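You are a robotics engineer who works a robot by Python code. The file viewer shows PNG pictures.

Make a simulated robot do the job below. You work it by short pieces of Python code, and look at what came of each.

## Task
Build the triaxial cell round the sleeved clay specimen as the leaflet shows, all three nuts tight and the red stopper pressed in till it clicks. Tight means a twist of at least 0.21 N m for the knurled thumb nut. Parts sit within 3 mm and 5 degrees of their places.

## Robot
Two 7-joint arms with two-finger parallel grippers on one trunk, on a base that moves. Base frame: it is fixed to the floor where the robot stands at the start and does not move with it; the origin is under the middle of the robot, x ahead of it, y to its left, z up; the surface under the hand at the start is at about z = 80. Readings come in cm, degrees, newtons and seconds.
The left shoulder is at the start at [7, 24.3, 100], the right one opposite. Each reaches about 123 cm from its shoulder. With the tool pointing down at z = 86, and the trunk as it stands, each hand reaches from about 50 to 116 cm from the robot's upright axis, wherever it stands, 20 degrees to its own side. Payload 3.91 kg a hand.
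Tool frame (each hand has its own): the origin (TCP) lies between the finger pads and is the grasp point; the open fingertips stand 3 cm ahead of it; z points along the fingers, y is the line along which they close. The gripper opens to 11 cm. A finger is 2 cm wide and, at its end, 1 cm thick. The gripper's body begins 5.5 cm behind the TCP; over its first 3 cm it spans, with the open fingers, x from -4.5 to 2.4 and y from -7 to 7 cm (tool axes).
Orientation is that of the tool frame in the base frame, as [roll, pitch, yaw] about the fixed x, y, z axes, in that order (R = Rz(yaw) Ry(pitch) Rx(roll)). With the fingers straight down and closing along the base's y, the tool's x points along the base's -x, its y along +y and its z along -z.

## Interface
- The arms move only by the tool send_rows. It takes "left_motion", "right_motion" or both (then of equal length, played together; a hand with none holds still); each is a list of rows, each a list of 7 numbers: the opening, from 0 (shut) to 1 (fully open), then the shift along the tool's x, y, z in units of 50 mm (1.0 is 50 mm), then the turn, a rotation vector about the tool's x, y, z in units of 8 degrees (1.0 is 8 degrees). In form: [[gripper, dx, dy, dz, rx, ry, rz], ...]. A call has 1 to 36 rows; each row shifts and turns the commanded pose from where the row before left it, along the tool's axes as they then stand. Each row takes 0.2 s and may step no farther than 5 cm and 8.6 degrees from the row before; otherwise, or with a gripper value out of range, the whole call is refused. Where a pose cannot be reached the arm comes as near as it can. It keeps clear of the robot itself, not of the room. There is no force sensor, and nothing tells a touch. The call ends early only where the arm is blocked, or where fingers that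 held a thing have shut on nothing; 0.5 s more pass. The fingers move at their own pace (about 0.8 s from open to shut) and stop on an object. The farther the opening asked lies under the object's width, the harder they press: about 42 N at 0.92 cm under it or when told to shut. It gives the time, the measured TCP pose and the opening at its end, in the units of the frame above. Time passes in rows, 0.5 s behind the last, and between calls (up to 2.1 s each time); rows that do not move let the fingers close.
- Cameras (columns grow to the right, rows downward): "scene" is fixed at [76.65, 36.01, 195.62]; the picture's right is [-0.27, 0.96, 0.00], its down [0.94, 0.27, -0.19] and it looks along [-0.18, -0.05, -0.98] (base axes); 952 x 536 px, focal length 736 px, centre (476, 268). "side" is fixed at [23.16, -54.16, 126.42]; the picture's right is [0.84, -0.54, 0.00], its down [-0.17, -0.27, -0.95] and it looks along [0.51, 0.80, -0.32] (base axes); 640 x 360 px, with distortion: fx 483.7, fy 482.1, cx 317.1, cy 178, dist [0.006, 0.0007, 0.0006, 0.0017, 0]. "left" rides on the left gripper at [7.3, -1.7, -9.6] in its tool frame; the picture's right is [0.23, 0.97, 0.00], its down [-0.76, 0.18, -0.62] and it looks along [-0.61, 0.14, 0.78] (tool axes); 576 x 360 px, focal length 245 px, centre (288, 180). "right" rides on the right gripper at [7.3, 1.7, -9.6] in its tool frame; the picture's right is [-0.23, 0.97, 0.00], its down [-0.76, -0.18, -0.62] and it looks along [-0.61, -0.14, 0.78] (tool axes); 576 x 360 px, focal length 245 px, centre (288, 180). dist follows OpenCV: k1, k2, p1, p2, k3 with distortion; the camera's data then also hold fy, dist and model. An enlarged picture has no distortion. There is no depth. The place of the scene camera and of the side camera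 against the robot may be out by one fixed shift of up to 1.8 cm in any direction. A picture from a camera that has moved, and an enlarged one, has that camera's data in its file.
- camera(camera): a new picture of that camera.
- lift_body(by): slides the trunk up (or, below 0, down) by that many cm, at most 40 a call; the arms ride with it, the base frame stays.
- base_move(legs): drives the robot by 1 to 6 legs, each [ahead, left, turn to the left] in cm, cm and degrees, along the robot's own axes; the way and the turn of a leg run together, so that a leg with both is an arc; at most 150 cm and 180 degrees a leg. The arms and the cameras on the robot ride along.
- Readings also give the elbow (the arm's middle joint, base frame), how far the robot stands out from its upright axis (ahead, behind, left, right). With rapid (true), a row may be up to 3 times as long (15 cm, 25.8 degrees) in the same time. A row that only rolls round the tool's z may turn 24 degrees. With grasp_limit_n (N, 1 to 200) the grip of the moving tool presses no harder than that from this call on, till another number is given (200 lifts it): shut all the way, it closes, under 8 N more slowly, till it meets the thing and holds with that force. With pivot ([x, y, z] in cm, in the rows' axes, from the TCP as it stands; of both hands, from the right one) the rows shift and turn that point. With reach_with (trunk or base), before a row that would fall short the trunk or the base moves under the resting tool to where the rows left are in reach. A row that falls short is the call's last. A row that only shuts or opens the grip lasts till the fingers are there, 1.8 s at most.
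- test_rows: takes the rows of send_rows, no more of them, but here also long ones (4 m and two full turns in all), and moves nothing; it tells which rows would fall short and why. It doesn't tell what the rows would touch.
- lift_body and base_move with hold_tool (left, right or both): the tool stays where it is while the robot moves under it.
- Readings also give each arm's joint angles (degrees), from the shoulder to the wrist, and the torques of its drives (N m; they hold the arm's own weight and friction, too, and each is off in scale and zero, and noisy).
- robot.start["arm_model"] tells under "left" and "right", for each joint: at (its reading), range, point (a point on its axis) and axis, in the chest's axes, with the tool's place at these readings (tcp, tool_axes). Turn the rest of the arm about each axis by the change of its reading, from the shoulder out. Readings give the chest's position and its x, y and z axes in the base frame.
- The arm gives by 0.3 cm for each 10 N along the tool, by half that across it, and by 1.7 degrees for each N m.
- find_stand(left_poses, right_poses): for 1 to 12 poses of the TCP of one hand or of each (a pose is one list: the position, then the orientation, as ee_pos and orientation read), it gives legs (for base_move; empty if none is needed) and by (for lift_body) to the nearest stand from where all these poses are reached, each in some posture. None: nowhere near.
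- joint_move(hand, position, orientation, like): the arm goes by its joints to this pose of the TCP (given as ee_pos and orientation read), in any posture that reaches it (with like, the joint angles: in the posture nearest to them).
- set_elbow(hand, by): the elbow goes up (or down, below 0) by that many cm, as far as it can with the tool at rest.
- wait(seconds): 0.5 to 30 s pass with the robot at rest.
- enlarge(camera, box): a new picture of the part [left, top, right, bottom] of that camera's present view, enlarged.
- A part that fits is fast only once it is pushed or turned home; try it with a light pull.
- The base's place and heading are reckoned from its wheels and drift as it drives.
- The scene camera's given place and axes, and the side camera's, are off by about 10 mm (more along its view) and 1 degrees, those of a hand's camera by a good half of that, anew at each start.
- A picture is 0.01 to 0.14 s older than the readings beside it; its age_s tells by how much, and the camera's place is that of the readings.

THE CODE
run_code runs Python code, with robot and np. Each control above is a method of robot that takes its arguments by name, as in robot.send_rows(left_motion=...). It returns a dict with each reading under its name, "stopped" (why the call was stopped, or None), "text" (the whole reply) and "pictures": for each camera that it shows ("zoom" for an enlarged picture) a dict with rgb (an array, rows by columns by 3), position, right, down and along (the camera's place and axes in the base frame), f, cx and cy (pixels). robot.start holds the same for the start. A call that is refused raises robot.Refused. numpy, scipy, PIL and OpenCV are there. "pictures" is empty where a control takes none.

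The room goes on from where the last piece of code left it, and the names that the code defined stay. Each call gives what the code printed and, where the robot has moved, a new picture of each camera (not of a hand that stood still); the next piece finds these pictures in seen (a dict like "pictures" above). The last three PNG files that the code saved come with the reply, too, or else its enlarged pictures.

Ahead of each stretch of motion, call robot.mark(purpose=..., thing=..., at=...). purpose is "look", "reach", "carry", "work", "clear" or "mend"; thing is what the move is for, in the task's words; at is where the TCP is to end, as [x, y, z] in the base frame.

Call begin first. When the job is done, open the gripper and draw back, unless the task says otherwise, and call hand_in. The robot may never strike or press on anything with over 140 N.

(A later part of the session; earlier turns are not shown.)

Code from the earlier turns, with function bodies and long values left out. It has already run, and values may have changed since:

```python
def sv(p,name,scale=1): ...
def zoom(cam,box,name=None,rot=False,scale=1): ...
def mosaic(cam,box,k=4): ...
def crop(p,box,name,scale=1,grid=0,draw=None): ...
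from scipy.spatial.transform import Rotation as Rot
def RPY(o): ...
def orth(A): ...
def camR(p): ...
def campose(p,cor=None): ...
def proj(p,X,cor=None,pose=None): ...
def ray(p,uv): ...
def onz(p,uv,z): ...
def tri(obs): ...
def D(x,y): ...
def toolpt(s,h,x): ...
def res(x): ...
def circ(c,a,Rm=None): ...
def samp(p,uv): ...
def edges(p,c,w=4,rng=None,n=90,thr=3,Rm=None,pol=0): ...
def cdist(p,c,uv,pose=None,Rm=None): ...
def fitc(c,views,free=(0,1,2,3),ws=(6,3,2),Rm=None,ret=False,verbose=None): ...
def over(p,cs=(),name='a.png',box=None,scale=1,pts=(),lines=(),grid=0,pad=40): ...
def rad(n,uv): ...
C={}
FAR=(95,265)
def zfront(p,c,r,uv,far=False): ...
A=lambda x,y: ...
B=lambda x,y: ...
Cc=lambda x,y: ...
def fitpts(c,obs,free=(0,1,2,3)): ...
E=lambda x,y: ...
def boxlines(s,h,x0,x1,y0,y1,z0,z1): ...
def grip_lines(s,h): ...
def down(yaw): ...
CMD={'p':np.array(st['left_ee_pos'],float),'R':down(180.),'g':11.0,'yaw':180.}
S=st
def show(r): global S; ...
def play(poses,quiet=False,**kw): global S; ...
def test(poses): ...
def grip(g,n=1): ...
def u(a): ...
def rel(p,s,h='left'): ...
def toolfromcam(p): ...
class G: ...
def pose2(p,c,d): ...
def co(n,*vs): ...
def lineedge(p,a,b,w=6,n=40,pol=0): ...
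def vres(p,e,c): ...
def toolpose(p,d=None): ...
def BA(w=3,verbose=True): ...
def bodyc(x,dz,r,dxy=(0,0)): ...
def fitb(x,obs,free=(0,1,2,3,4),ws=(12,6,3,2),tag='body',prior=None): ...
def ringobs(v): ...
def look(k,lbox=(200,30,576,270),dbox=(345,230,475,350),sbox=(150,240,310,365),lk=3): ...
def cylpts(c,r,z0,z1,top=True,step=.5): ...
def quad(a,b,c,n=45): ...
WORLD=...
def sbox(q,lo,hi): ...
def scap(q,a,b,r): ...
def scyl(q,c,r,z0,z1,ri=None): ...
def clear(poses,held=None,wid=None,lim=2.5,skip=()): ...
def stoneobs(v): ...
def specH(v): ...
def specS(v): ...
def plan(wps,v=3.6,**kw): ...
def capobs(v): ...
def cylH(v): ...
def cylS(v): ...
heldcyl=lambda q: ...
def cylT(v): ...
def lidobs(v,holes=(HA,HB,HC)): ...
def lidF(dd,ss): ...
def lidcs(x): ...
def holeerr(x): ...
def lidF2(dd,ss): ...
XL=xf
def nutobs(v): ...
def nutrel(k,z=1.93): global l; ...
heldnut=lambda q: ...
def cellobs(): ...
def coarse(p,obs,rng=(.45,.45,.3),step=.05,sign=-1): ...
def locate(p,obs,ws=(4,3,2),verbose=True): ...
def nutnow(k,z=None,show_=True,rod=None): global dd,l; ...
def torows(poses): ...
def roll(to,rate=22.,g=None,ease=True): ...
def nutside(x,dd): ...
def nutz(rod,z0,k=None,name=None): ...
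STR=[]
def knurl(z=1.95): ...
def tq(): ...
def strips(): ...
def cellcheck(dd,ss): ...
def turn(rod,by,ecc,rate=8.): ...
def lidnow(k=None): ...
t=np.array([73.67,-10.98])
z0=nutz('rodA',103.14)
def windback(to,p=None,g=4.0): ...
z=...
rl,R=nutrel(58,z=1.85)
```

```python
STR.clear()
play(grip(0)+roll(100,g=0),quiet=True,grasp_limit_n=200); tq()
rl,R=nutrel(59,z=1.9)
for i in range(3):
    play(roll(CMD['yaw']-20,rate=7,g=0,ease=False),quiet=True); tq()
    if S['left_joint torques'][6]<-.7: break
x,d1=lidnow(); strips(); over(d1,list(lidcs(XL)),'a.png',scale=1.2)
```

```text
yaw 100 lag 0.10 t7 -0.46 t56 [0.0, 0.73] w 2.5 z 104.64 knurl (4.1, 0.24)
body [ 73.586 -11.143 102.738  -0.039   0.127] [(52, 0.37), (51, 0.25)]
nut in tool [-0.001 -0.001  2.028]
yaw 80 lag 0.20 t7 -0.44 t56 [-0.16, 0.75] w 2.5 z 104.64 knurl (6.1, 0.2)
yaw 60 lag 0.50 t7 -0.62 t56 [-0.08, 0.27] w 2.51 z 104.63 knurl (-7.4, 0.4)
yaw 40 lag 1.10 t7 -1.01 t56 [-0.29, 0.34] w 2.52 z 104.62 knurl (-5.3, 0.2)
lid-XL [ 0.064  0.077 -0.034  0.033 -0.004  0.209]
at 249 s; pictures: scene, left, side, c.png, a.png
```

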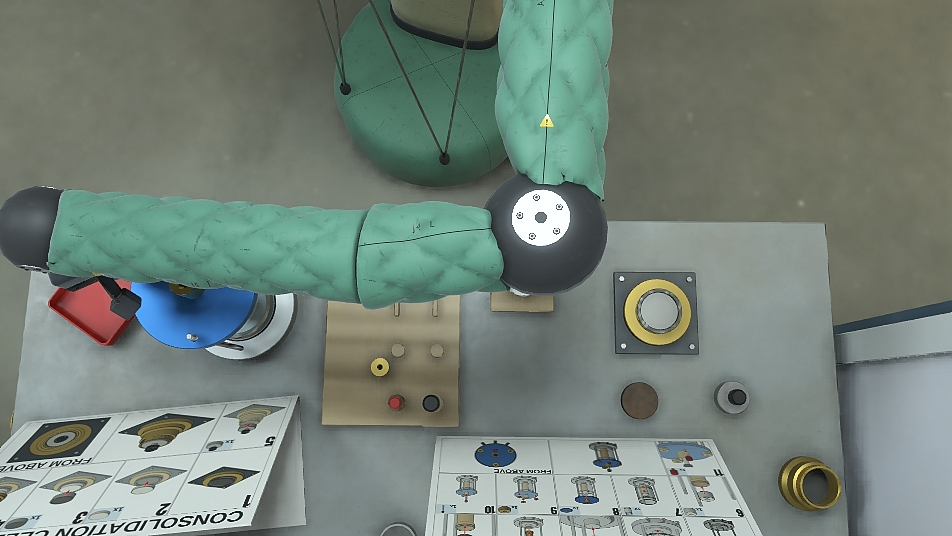

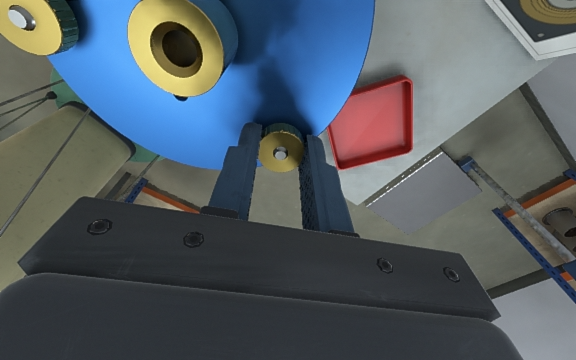

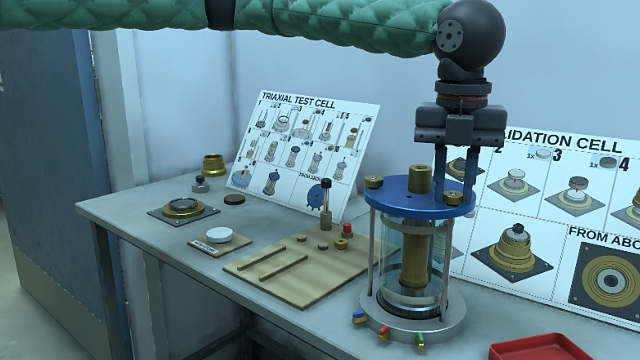

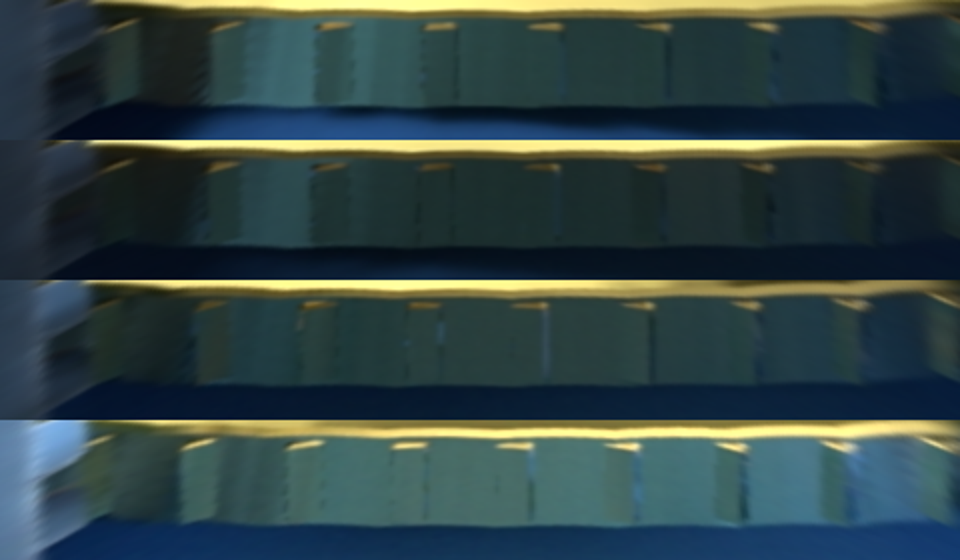

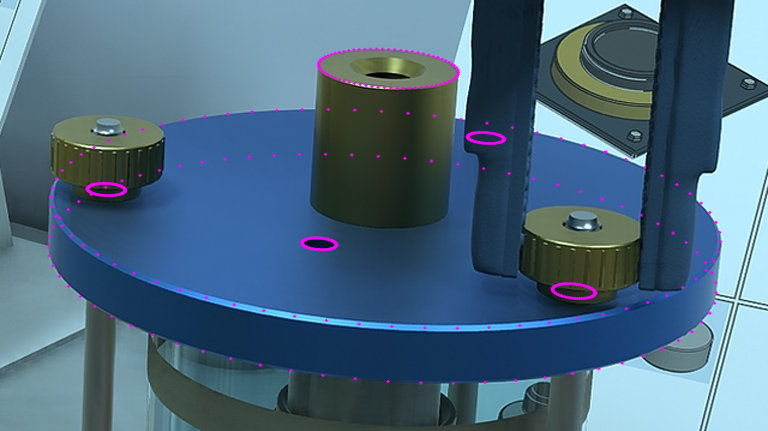

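```python
WORLD['nutA']=cylpts(C['rodA'][:2],1.4,101.05,102.65)
OB=np.array([.04,-.28,.1]); n=C['nut3']; p0=CMD['p'].copy()
tgt=np.r_[n[:2]-OB[:2],86.4]
robot.mark(purpose='clear',thing='second knurled nut',at=[float(p0[0]),float(p0[1]),109.5])
play(grip(4.0),quiet=True)
ps=plan([(p0[0],p0[1],109.6,46,4.2),(tgt[0]-.8,tgt[1]-6,109.6,105,4.3),(tgt[0],tgt[1],95,130,4.3),(tgt[0],tgt[1],90,130,4.3),(*tgt,130,4.3,1.6)],blend=[2,6,4,1])
b=clear(ps,lim=5); test(ps)
if min([v[0] for k,v in b.items()]+[9])>.3:
    robot.mark(purpose='reach',thing='third knurled nut',at=[float(n[0]),float(n[1]),84.35])
    play(ps)
    l,dd,ss=look(60,lbox=(100,0,476,240),dbox=(345,130,495,350),sbox=(100,215,310,365))
    P,R=locate(l,[(C['nut3'],None,1),(C['nut3o'],FAR,0),(C['stop'],None,0)])
    over(l,[C['nut3'],C['nut3o'],C['stop']],'a.png',box=[0,0,1128,720]); print(R.T@(n[:3]-P))
    cellcheck(dd,ss); over(ss,[C['plate'],C['rodA'],C['rodB'],C['rodC']]+list(lidcs(XL)),'b.png')
```

```text
19 rows; clearance {'rodA': (1.42, 'tip', 0), 'cap': (4.41, 'tip', 0), 'cyl': (2.11, 'tip', 0), 'lid': (0.72, 'tip', 0), 'bush': (1.8, 'finger', 0), 'nutA': (0.43, 'tip', 0), 'nutB': (4.1, 'tip', 5), 'rodB': (4.26, 'tip', 5), 'rodC': (4.22, 'tip', 5), 'ram': (2.76, 'body', 18), 'stop': (1.77, 'tip', 18), 'nut3': (1.16, 'tip', 18), 'stoph': (1.92, 'tip', 18), 'post': (2.04, 'tip', 18)}
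19 rows: every row is in reach
t 253.8 stopped None pos [76.96, 19.61, 86.69] ori [179.9, 0.2, 129.7] w 4.33
   meas-cmd [ 0.077 -0.151  0.29 ] [ 0.211 -0.056 -0.299] q [81.3, 42.9, -103.3, 99.9, 79.3, -71.9, 9.3] tq [45.45, 3.42, 18.82, 2.92, 0.01, -0.26, -0.24] elbow [48.62, 58.72, 122.15] chest [1.48, 0.02, 129.43] [-0.06, 0.14, 0.1]
d [ 0.151 -0.089 -0.022  0.017 -0.02  -0.039] [(59, 0.5), (60, 0.23), (48, 0.25)] 
 tool [77.104 19.469 86.703] [179.924   0.254 129.669] tool-cmd [ 0.221 -0.293  0.303] [ 0.154 -0.072 -0.331]
[ 0.144 -0.137  4.298]
lid [ 73.984  -4.414 101.044   0.36    0.155 202.281] [(60, 0.25), (58, 0.48), (58, 0.27), (57, 0.39), (60, 0.2), (38, 0.94)]
[-0.011  0.034 -0.004  0.342  0.159  0.64 ]
[-0.002 -0.001  0.     0.   ]
at 254 s; pictures: scene, left, side, a.png, b.png
```

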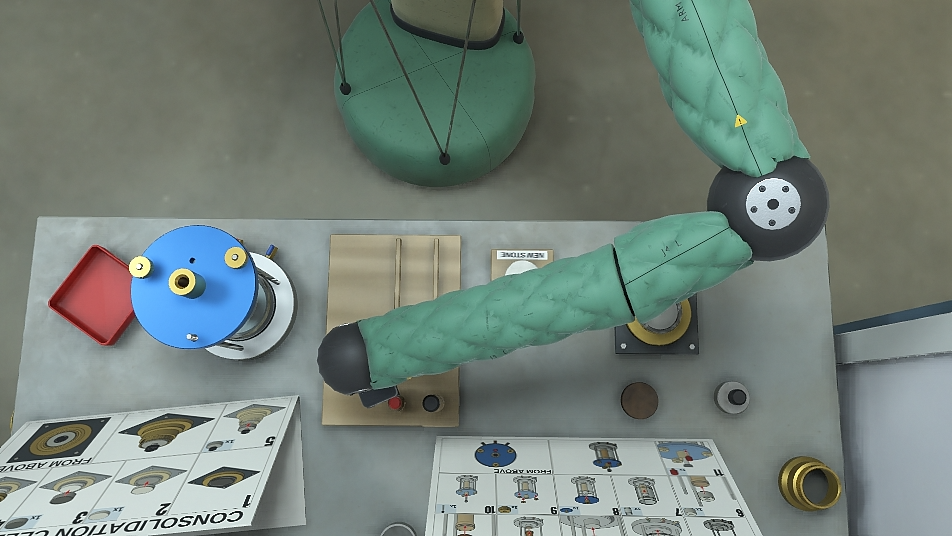

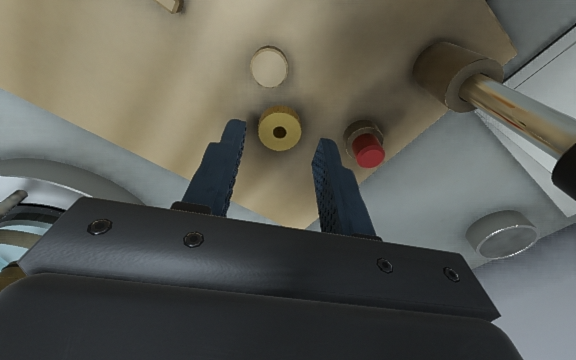

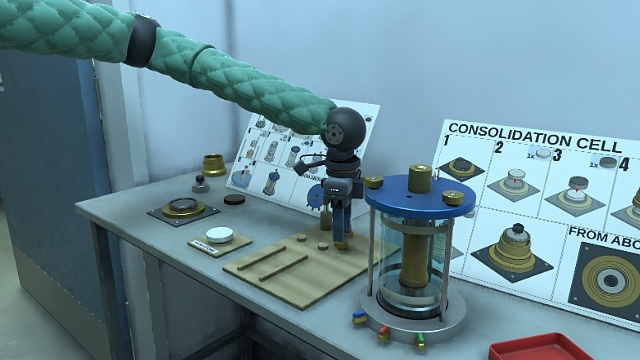

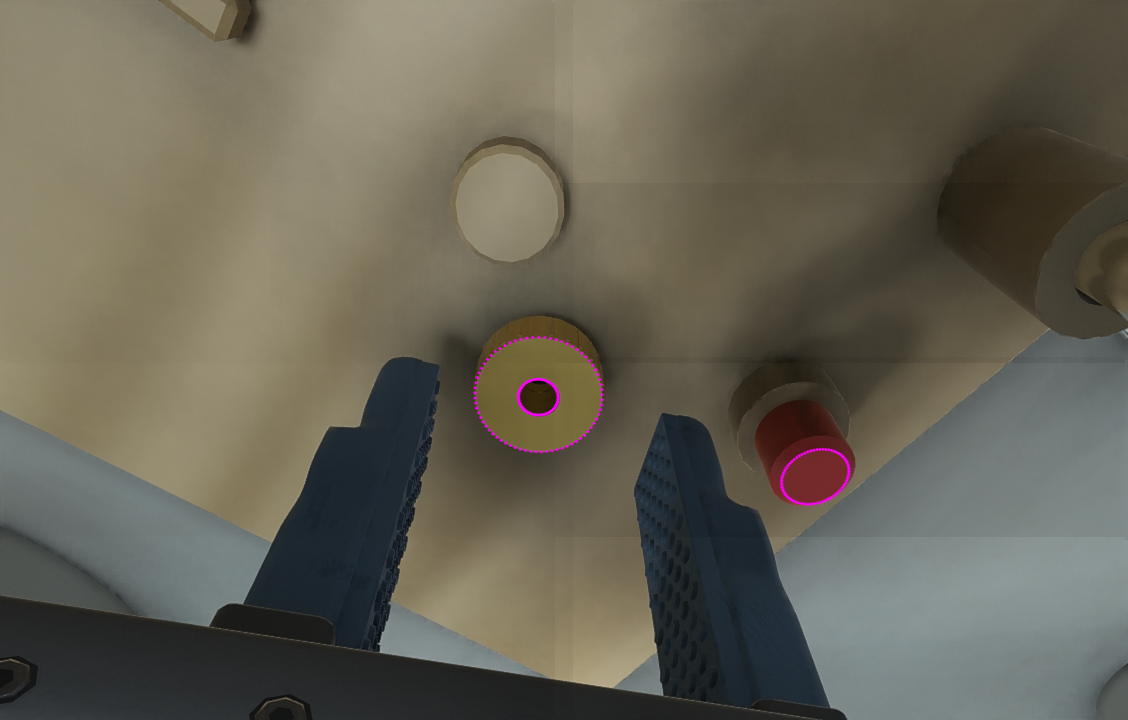

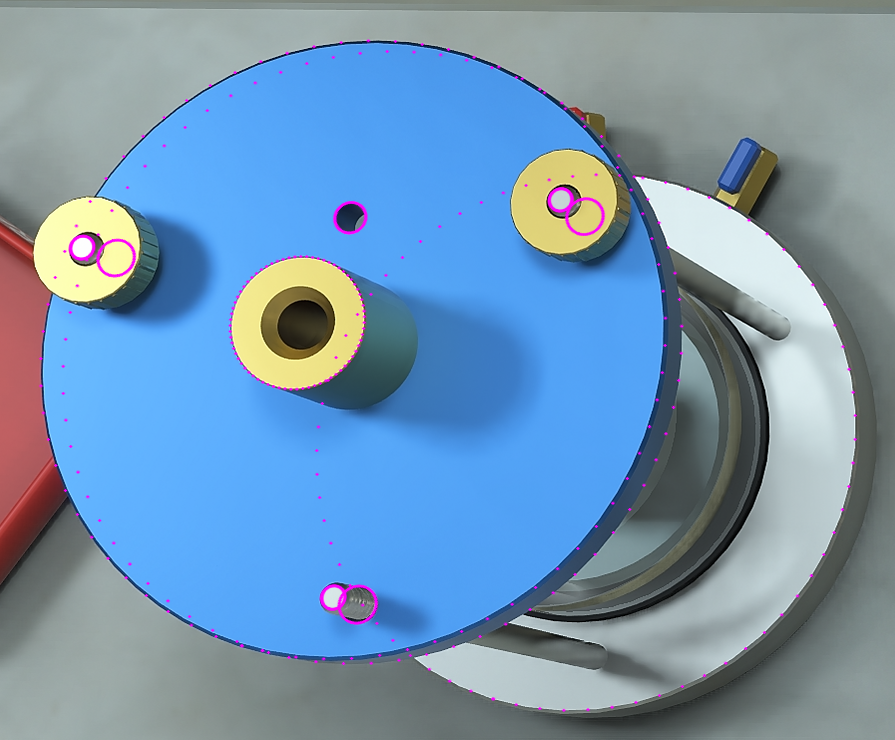

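```python
OB=np.array([.14,-.28,.2]); tgt=np.r_[n[:2],84.35]-OB
TT=Rot.from_rotvec(np.radians([-.3,-.15,0])).as_matrix()
ps=plan([(*tgt,130,3.9,1.0)]); clear(ps)
play(ps+[(tgt,TT@down(130),0,130.)],grasp_limit_n=20)
RN,_=nutrel(61); over(l,[C['nut3'],C['nut3o']],'a.png')
```

```text
3 rows; clearance {'nut3': (0.48, 'tip', 2), 'stop': (1.5, 'finger', 1), 'stoph': (1.51, 'tip', 1), 'post': (1.15, 'tip', 2)}
t 256.3 stopped None pos [76.86, 19.69, 84.47] ori [-179.8, 0.1, 129.7] w 2.71
   meas-cmd [ 0.077 -0.071  0.32 ] [ 0.095  0.239 -0.301] q [80.2, 42.4, -104.1, 98.7, 78.8, -70.4, 8.9] tq [44.47, 3.25, 17.23, 3.02, 0.16, -0.18, -0.36] elbow [48.71, 58.04, 121.34] chest [1.46, 0.01, 129.44] [-0.06, 0.14, 0.1]
body [76.949 19.515 82.661 -0.186  0.126] [(60, 0.25), (60, 0.25)]
nut in tool [-0.016 -0.001  2.036]
at 256 s; pictures: scene, left, side, a.png
```

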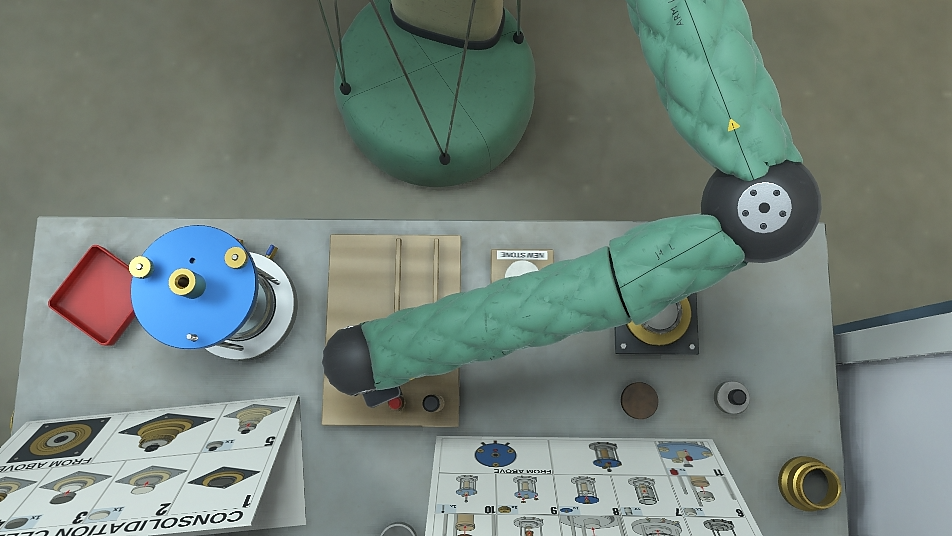

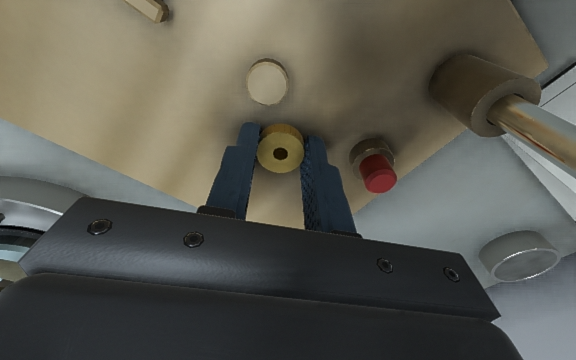

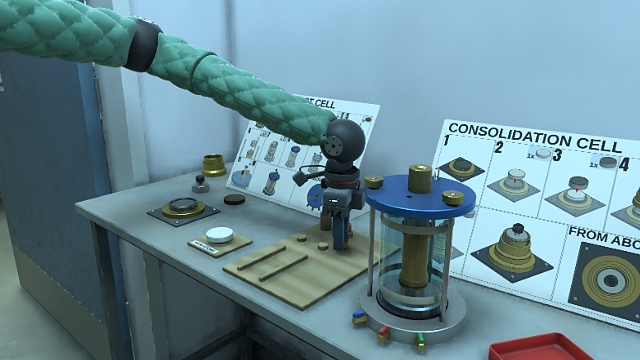

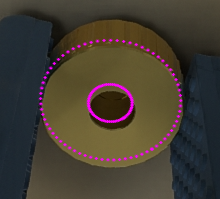

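```python
del WORLD['nut3']
p0=CMD['p'].copy(); rd=C['rodC']; t=rd[:2]-np.array([.04,-.28])
ps=plan([(p0[0],p0[1],89,131,0,2.2),(p0[0]-.2,p0[1]-2,108.8,175,0),(t[0],t[1]+2.2,108.8,250,0),(t[0],t[1],108.0,262,0),(t[0],t[1],107.0,264,0,1.0)],blend=[1.5,7,1.5,1])
b=clear(ps,held=heldnut,wid=2.7,lim=8); test(ps)
if min([v[0] for k,v in b.items()]+[9])>.3:
    robot.mark(purpose='carry',thing='third knurled nut',at=[float(rd[0]),float(rd[1]),105.0])
    play(ps)
    xh,P,R=nutnow(62,rod='rodC')
```

```text
22 rows; clearance {'ram': (2.73, 'body', 1), 'ramh': (5.62, 'finger', 0), 'stop': (2.15, 'finger', 0), 'stoph': (2.19, 'tip', 0), 'post': (0.98, 'held', 0), 'post2': (6.22, 'held', 0), 'lid': (2.39, 'held', 21), 'rodC': (0.55, 'held', 21), 'cyl': (3.79, 'held', 21), 'bush': (2.67, 'tip', 21), 'nutB': (7.76, 'tip', 21), 'cap': (6.63, 'tip', 21)}
22 rows: every row is in reach
t 261.9 stopped None pos [80.28, -1.79, 107.11] ori [180.0, -0.1, -96.2] w 2.69
   meas-cmd [ 0.048 -0.208  0.11 ] [ 0.201  0.16  -0.2  ] q [93.3, 24.7, -96.3, 94.0, 92.2, -84.5, 152.9] tq [52.19, 2.0, 20.63, 0.34, -0.15, -0.19, -0.35] elbow [57.46, 43.48, 131.43] chest [1.47, -0.06, 129.06] [-0.06, 0.14, 0.1]
d [ 0.073 -0.224  0.068  0.16   0.005 -0.041] [(60, 0.26), (60, 0.26), (23, 0.02), (60, 0.24)] 
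 tool [ 80.375  -1.906 107.294] [179.829   0.009 -96.292] tool-cmd [ 0.143 -0.324  0.294] [ 0.328  0.319 -0.292]
nut hand [ 80.382  -1.94  105.34   -0.218   0.005] [(60, 0.48), (58, 0.26)]
   in tool [ 0.034 -0.016  1.954] [ 0.11  -0.078  2.463]
at 262 s; pictures: scene, left, side, a.png, b.png
```

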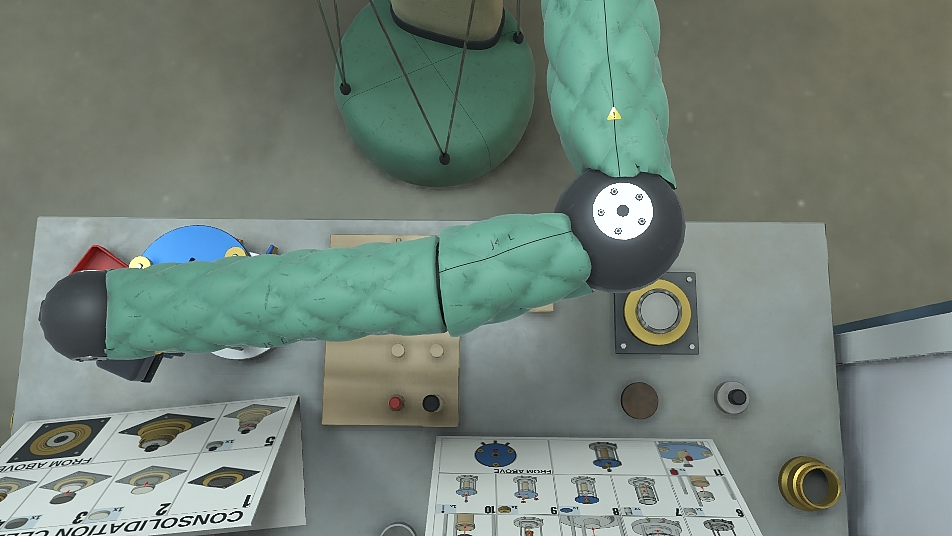

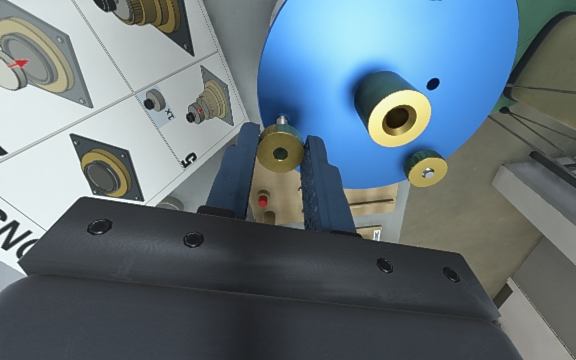

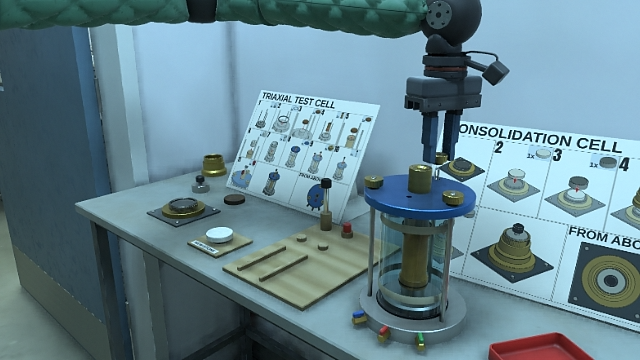

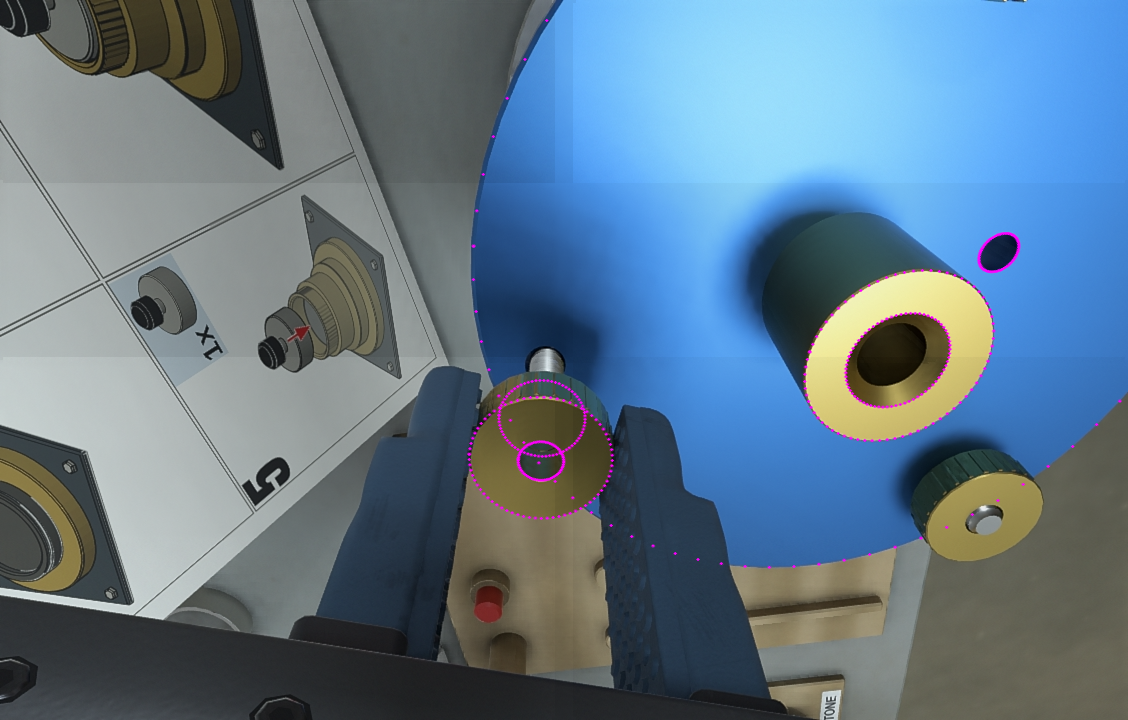

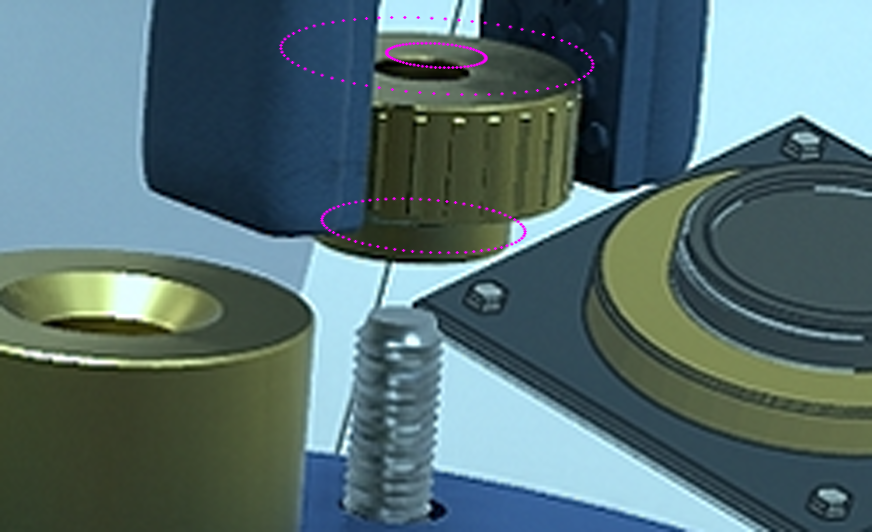

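```python
t=CMD['p'][:2]+[-.04,.025]
play(plan([(t[0],t[1],106.5,268,0,.3),(t[0],t[1],105.7,268,0,.3)],blend=.1,v0=.2,vend=.2))
z0=nutz('rodC',103.9,name='a.png'); print(z0)
if z0<104.1 and S['left_ee_pos'][2]<106.05:
    play(plan([(t[0],t[1],104.7,268,0,.35)],v0=.25,vend=.15))
    z0=nutz('rodC',103.14,name='b.png'); print(z0)
ps=roll(-50,g=0); clear(ps,wid=4,lim=8); test(ps)
```

```text
t 264.1 stopped None pos [80.16, -1.92, 106.0] ori [180.0, 0.0, -92.3] w 2.69
   meas-cmd [-0.032 -0.363  0.3  ] [ 0.3    0.149 -0.3  ] q [92.5, 24.6, -96.6, 94.1, 91.3, -84.0, 157.0] tq [51.4, 1.31, 19.84, 0.39, -0.02, -0.16, -0.38] elbow [57.48, 43.28, 130.68] chest [1.48, -0.06, 129.06] [-0.06, 0.14, 0.1]
103.98823363923411
t 264.8 stopped None pos [80.27, -1.85, 105.17] ori [-179.9, 0.0, -92.3] w 2.71
   meas-cmd [ 0.078 -0.293  0.47 ] [ 0.297  0.049 -0.3  ] q [91.9, 24.6, -96.7, 94.0, 90.7, -83.6, 157.0] tq [47.24, 0.52, 17.25, -0.21, 0.0, -0.38, -0.24] elbow [57.5, 43.57, 130.4] chest [1.48, -0.07, 129.07] [-0.06, 0.14, 0.1]
103.14926315806316
16 rows; clearance {'rodB': (7.33, 'finger', 1), 'rodC': (1.3, 'tip', 4), 'spec': (6.19, 'tip', 8), 'cap': (4.26, 'tip', 15), 'cyl': (2.03, 'tip', 10), 'lid': (0.63, 'tip', 1), 'bush': (1.47, 'finger', 6), 'nutB': (6.41, 'finger', 10), 'nutA': (6.74, 'finger', 5), 'rodA': (7.68, 'finger', 5)}
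16 rows: every row is in reach
at 265 s; pictures: scene, left, side, a.png, b.png
```

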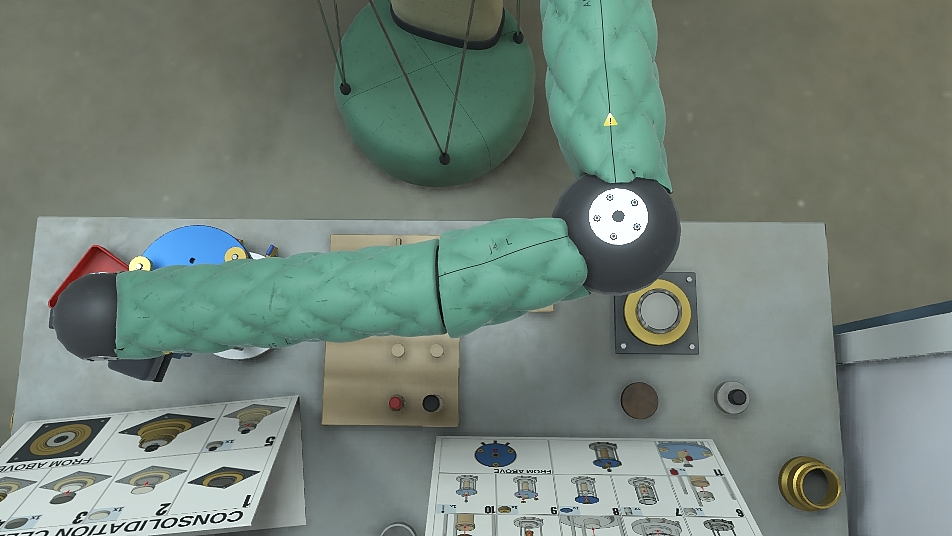

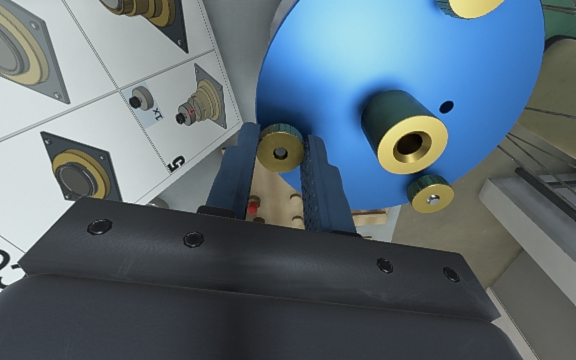

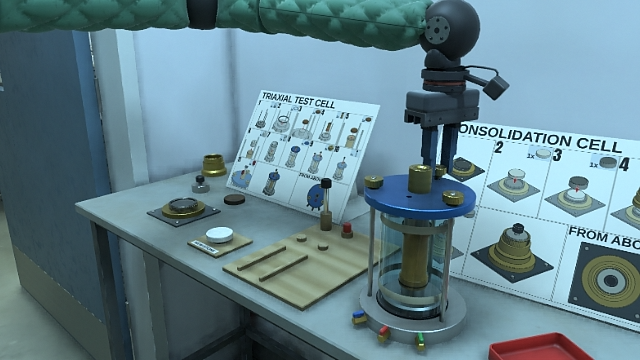

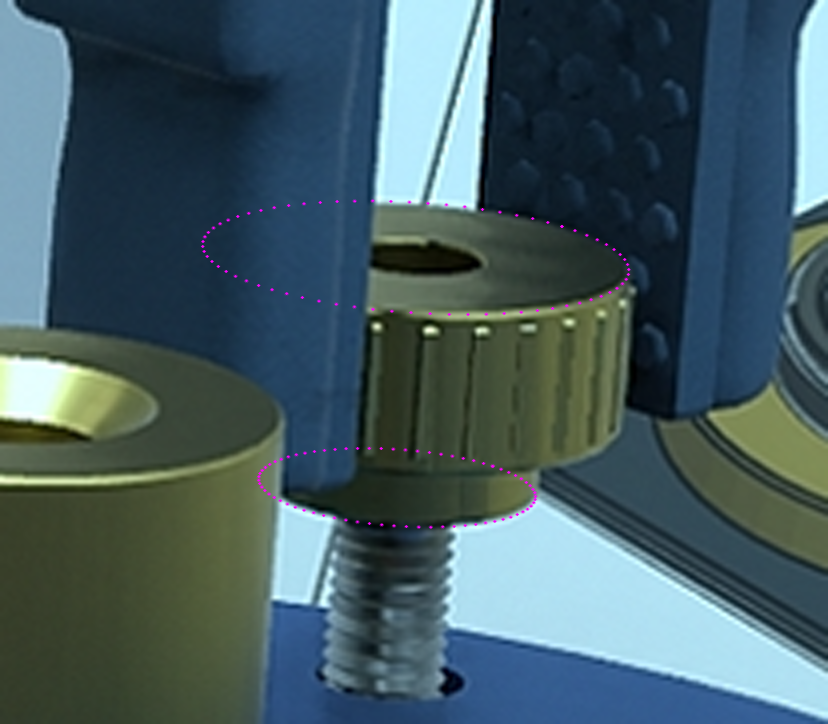

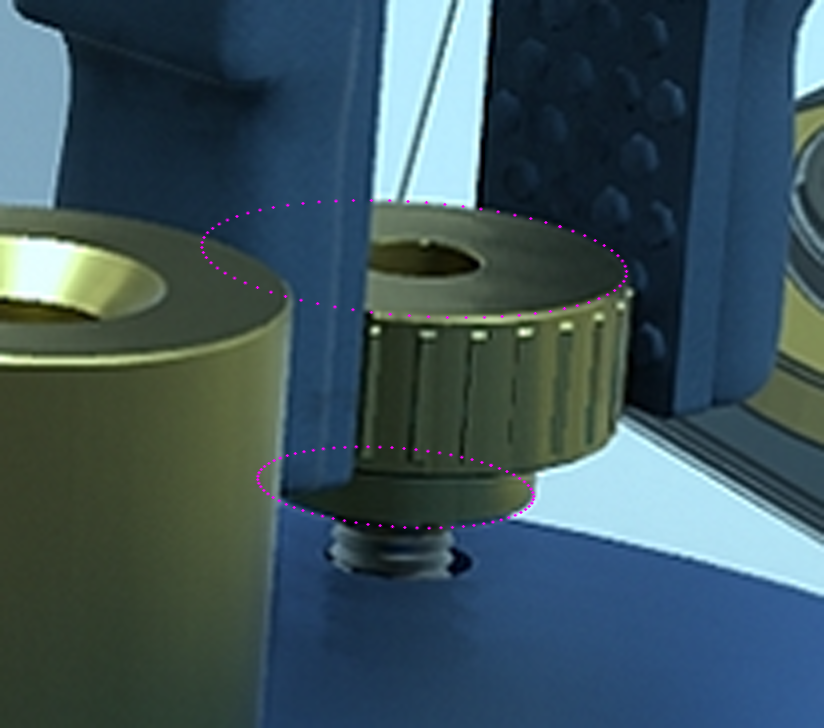

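```python
robot.mark(purpose='work',thing='third knurled nut',at=[80.27,-1.86,104.6])
play(roll(-50,g=0)); z1=nutz('rodC',103.04); print(z1)
if z1<z0-.04:
    play(windback(270,[t[0],t[1],104.42]))
    rl,R=nutrel(63,z=1.6); z=nutz('rodC',103.04,name='a.png'); print('offset world',R@rl,z)
```

```text
t 268.4 stopped None pos [80.26, -1.88, 104.97] ori [180.0, -0.1, -50.2] w 2.7
   meas-cmd [ 0.068 -0.323  0.27 ] [ 0.224  0.085 -0.2  ] q [90.8, 24.7, -95.4, 94.0, 89.7, -84.5, -160.9] tq [48.99, 0.04, 18.61, 2.48, 0.42, -0.14, -0.25] elbow [57.67, 43.47, 129.61] chest [1.52, -0.04, 129.05] [-0.06, 0.14, 0.1]
103.04374343192316
t 272.3 stopped None pos [79.99, -1.83, 104.7] ori [-179.8, 0.0, -90.1] w 4.02
   meas-cmd [-0.202 -0.273  0.28 ] [ 0.3   -0.05  -0.099] q [91.6, 24.7, -96.9, 94.2, 90.3, -83.3, 159.4] tq [50.79, 0.85, 19.49, 0.95, 0.07, -0.31, -0.31] elbow [57.55, 43.8, 130.4] chest [1.49, -0.06, 129.03] [-0.06, 0.14, 0.1]
body [ 80.22   -1.745 103.172  -0.555  -0.015] [(60, 0.37), (60, 0.27)]
nut in tool [ 0.046 -0.149  1.538]
offset world [ 0.15  -0.048 -1.538] 103.0407707431602
at 272 s; pictures: scene, left, side, a.png
```

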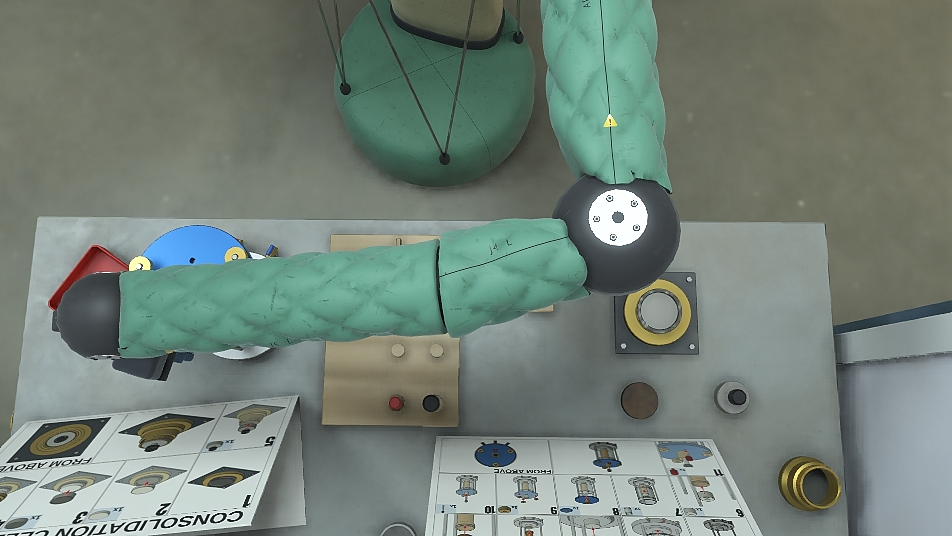

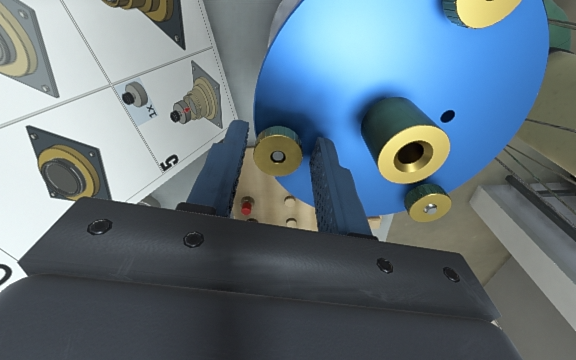

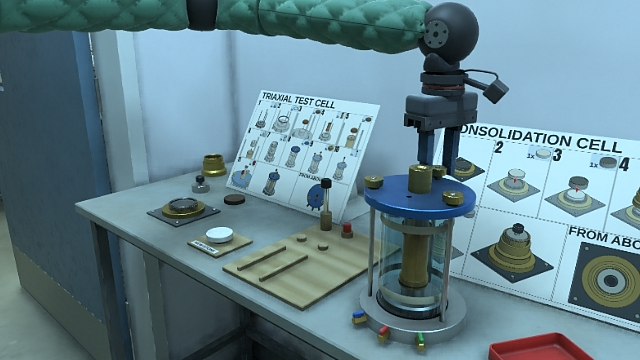

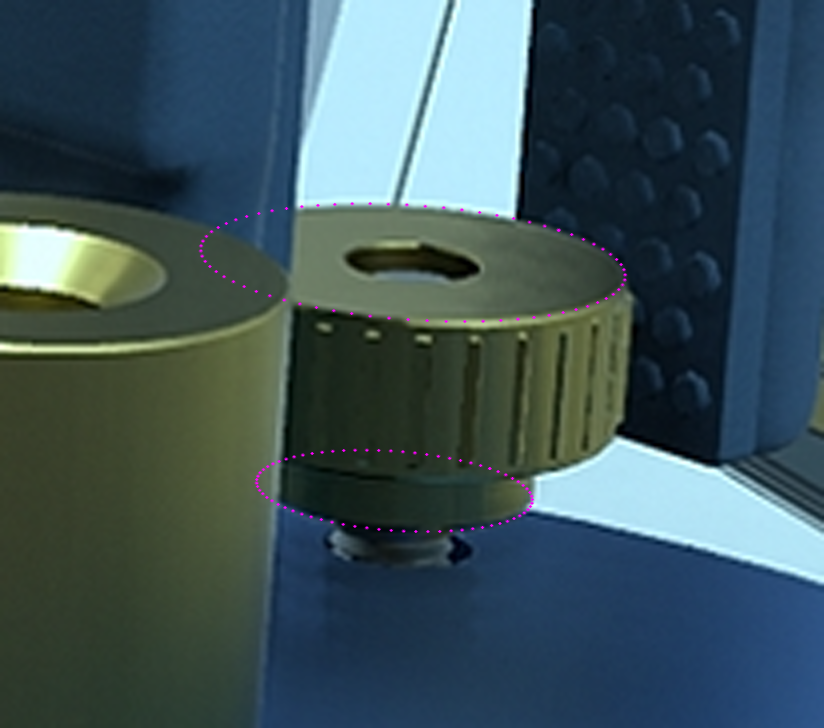

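```python
pc=CMD['p']+[.08,-.02,0]
def at(ps,p): return [(np.array(p,float),a[1],a[2],a[3]) for a in ps]
for i in range(3):
    play(grip(0)+at(roll(-52,g=0),pc),quiet=True); print('t7',S['left_joint torques'][4:],S['left_orientation'],S['left_width'])
    play(windback(270),quiet=True)
    z1=nutz('rodC',z-.11,name='a.png'); print(z1,z1-z); z=z1
rl,R=nutrel(64,z=1.85); print('offset world',R@rl); show(S)
```

```text
t7 [-0.06, 0.18, -0.33] [180.0, -0.2, -52.3] 2.64
102.93525640531783 -0.10551433784236508
t7 [0.06, 0.07, -0.41] [180.0, -0.2, -52.2] 2.56
102.82874184034357 -0.10651456497426182
t7 [0.55, -0.13, -0.14] [-179.9, -0.3, -52.3] 2.56
102.73130364279025 -0.09743819755331629
body [ 80.27   -1.797 102.886  -0.495  -0.168] [(51, 0.27), (60, 0.25)]
nut in tool [-0.038 -0.022  1.844]
offset world [ 0.024  0.033 -1.844]
t 298.4 stopped None pos [80.21, -2.01, 104.69] ori [-180.0, 0.0, -90.0] w 4.04
   meas-cmd [-0.062 -0.433  0.27 ] [0.3  0.15 0.  ] q [90.9, 24.6, -96.3, 93.9, 89.8, -83.6, 159.3] tq [51.39, 2.06, 19.64, 0.45, -0.08, -0.24, -0.41] elbow [57.52, 43.38, 129.88] chest [1.41, -0.23, 129.3] [-0.06, 0.14, 0.1]
at 298 s; pictures: scene, side, a.png
```

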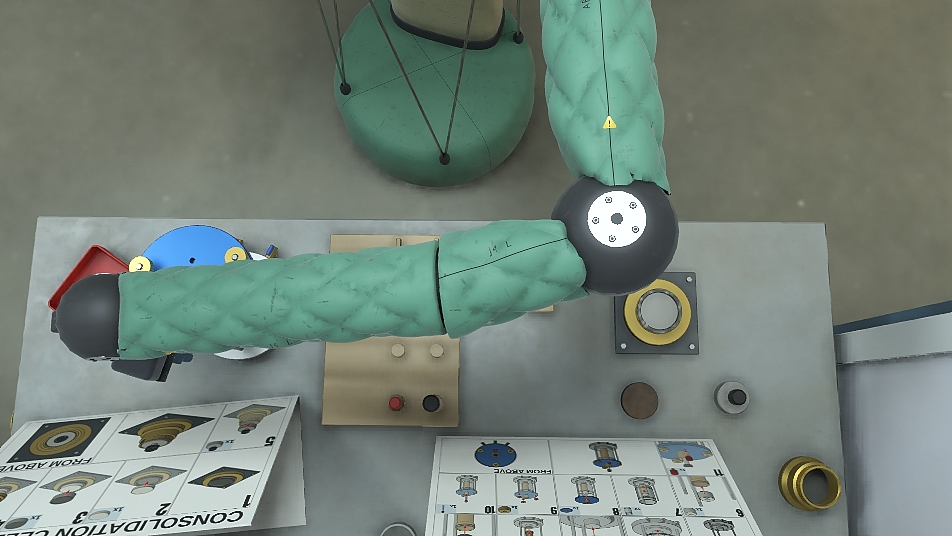

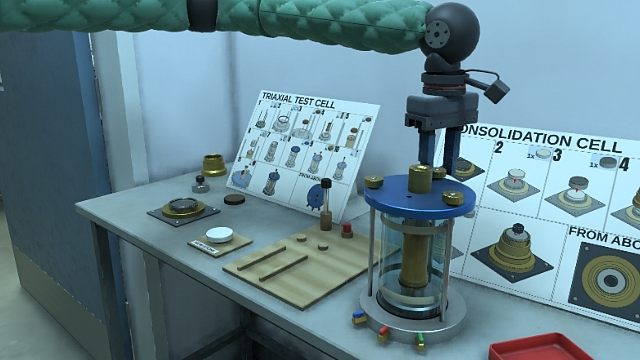

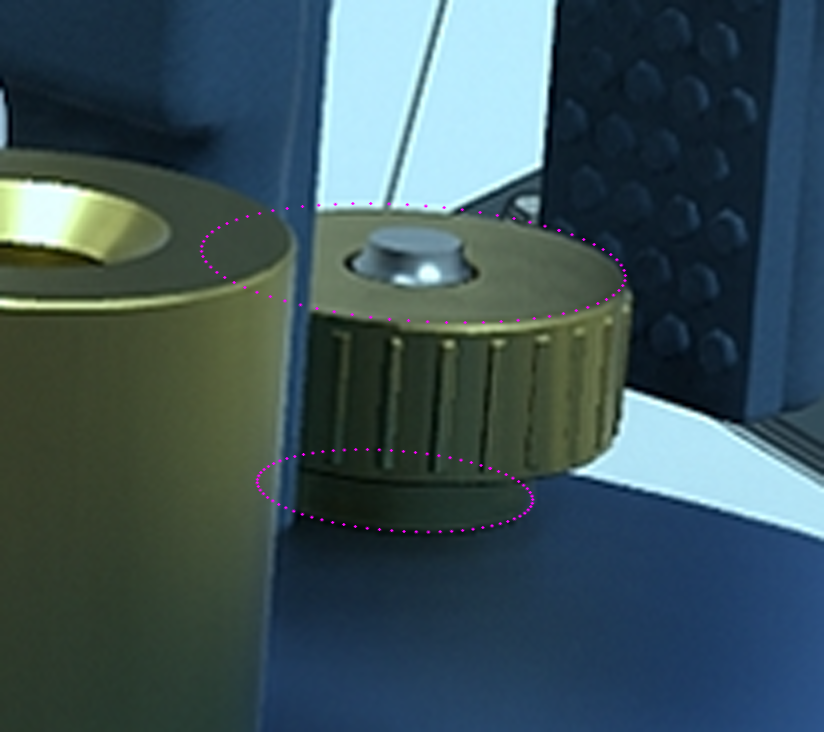

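```python
STR.clear()
def lag(): return ((S['left_orientation'][2]-CMD['yaw'])+180)%360-180
def tork(): return .5*(-(S['left_joint torques'][6]+.31)+(lag()+.2)/1.7)
play(grip(0)+roll(100,g=0),quiet=True,grasp_limit_n=200); tq(); print(tork())
rl,R=nutrel(65,z=1.9)
for i in range(5):
    if tork()>.5: break
    play(roll(CMD['yaw']-(20 if tork()<.25 else 12),rate=7,g=0,ease=False),quiet=True); tq(); print(tork())
x,d1=lidnow(); strips(); over(d1,list(lidcs(XL)),'a.png',scale=1.2)
```

```text
yaw 100 lag -0.20 t7 -0.54 t56 [0.6, -0.39] w 2.51 z 104.58 knurl (-1.4, 0.46)
0.11500000000000336
body [ 80.213  -1.763 102.715   0.063  -0.036] [(51, 0.27), (52, 0.22)]
nut in tool [0.003 0.002 1.863]
yaw 80 lag 0.30 t7 -0.6 t56 [0.56, 0.47] w 2.51 z 104.58 knurl (1.0, 0.43)
0.2920588235294151
yaw 68 lag 0.60 t7 -0.8 t56 [-0.07, 0.16] w 2.52 z 104.58 knurl (3.3, 0.46)
0.4802941176470572
yaw 56 lag 0.50 t7 -0.74 t56 [0.13, 0.18] w 2.62 z 104.41 knurl (-4.6, 0.4)
0.4208823529411765
yaw 44 lag 0.10 t7 -0.61 t56 [-0.11, 0.04] w 2.68 z 104.45 knurl (7.0, 0.29)
0.23823529411764538
yaw 24 lag -0.60 t7 -0.13 t56 [-0.13, 0.1] w 2.54 z 104.46 knurl (0.8, 0.29)
-0.20764705882352774
lid-XL [ 0.055  0.064 -0.027 -0.006  0.031  0.195]
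at 306 s; pictures: scene, left, side, c.png, a.png
```

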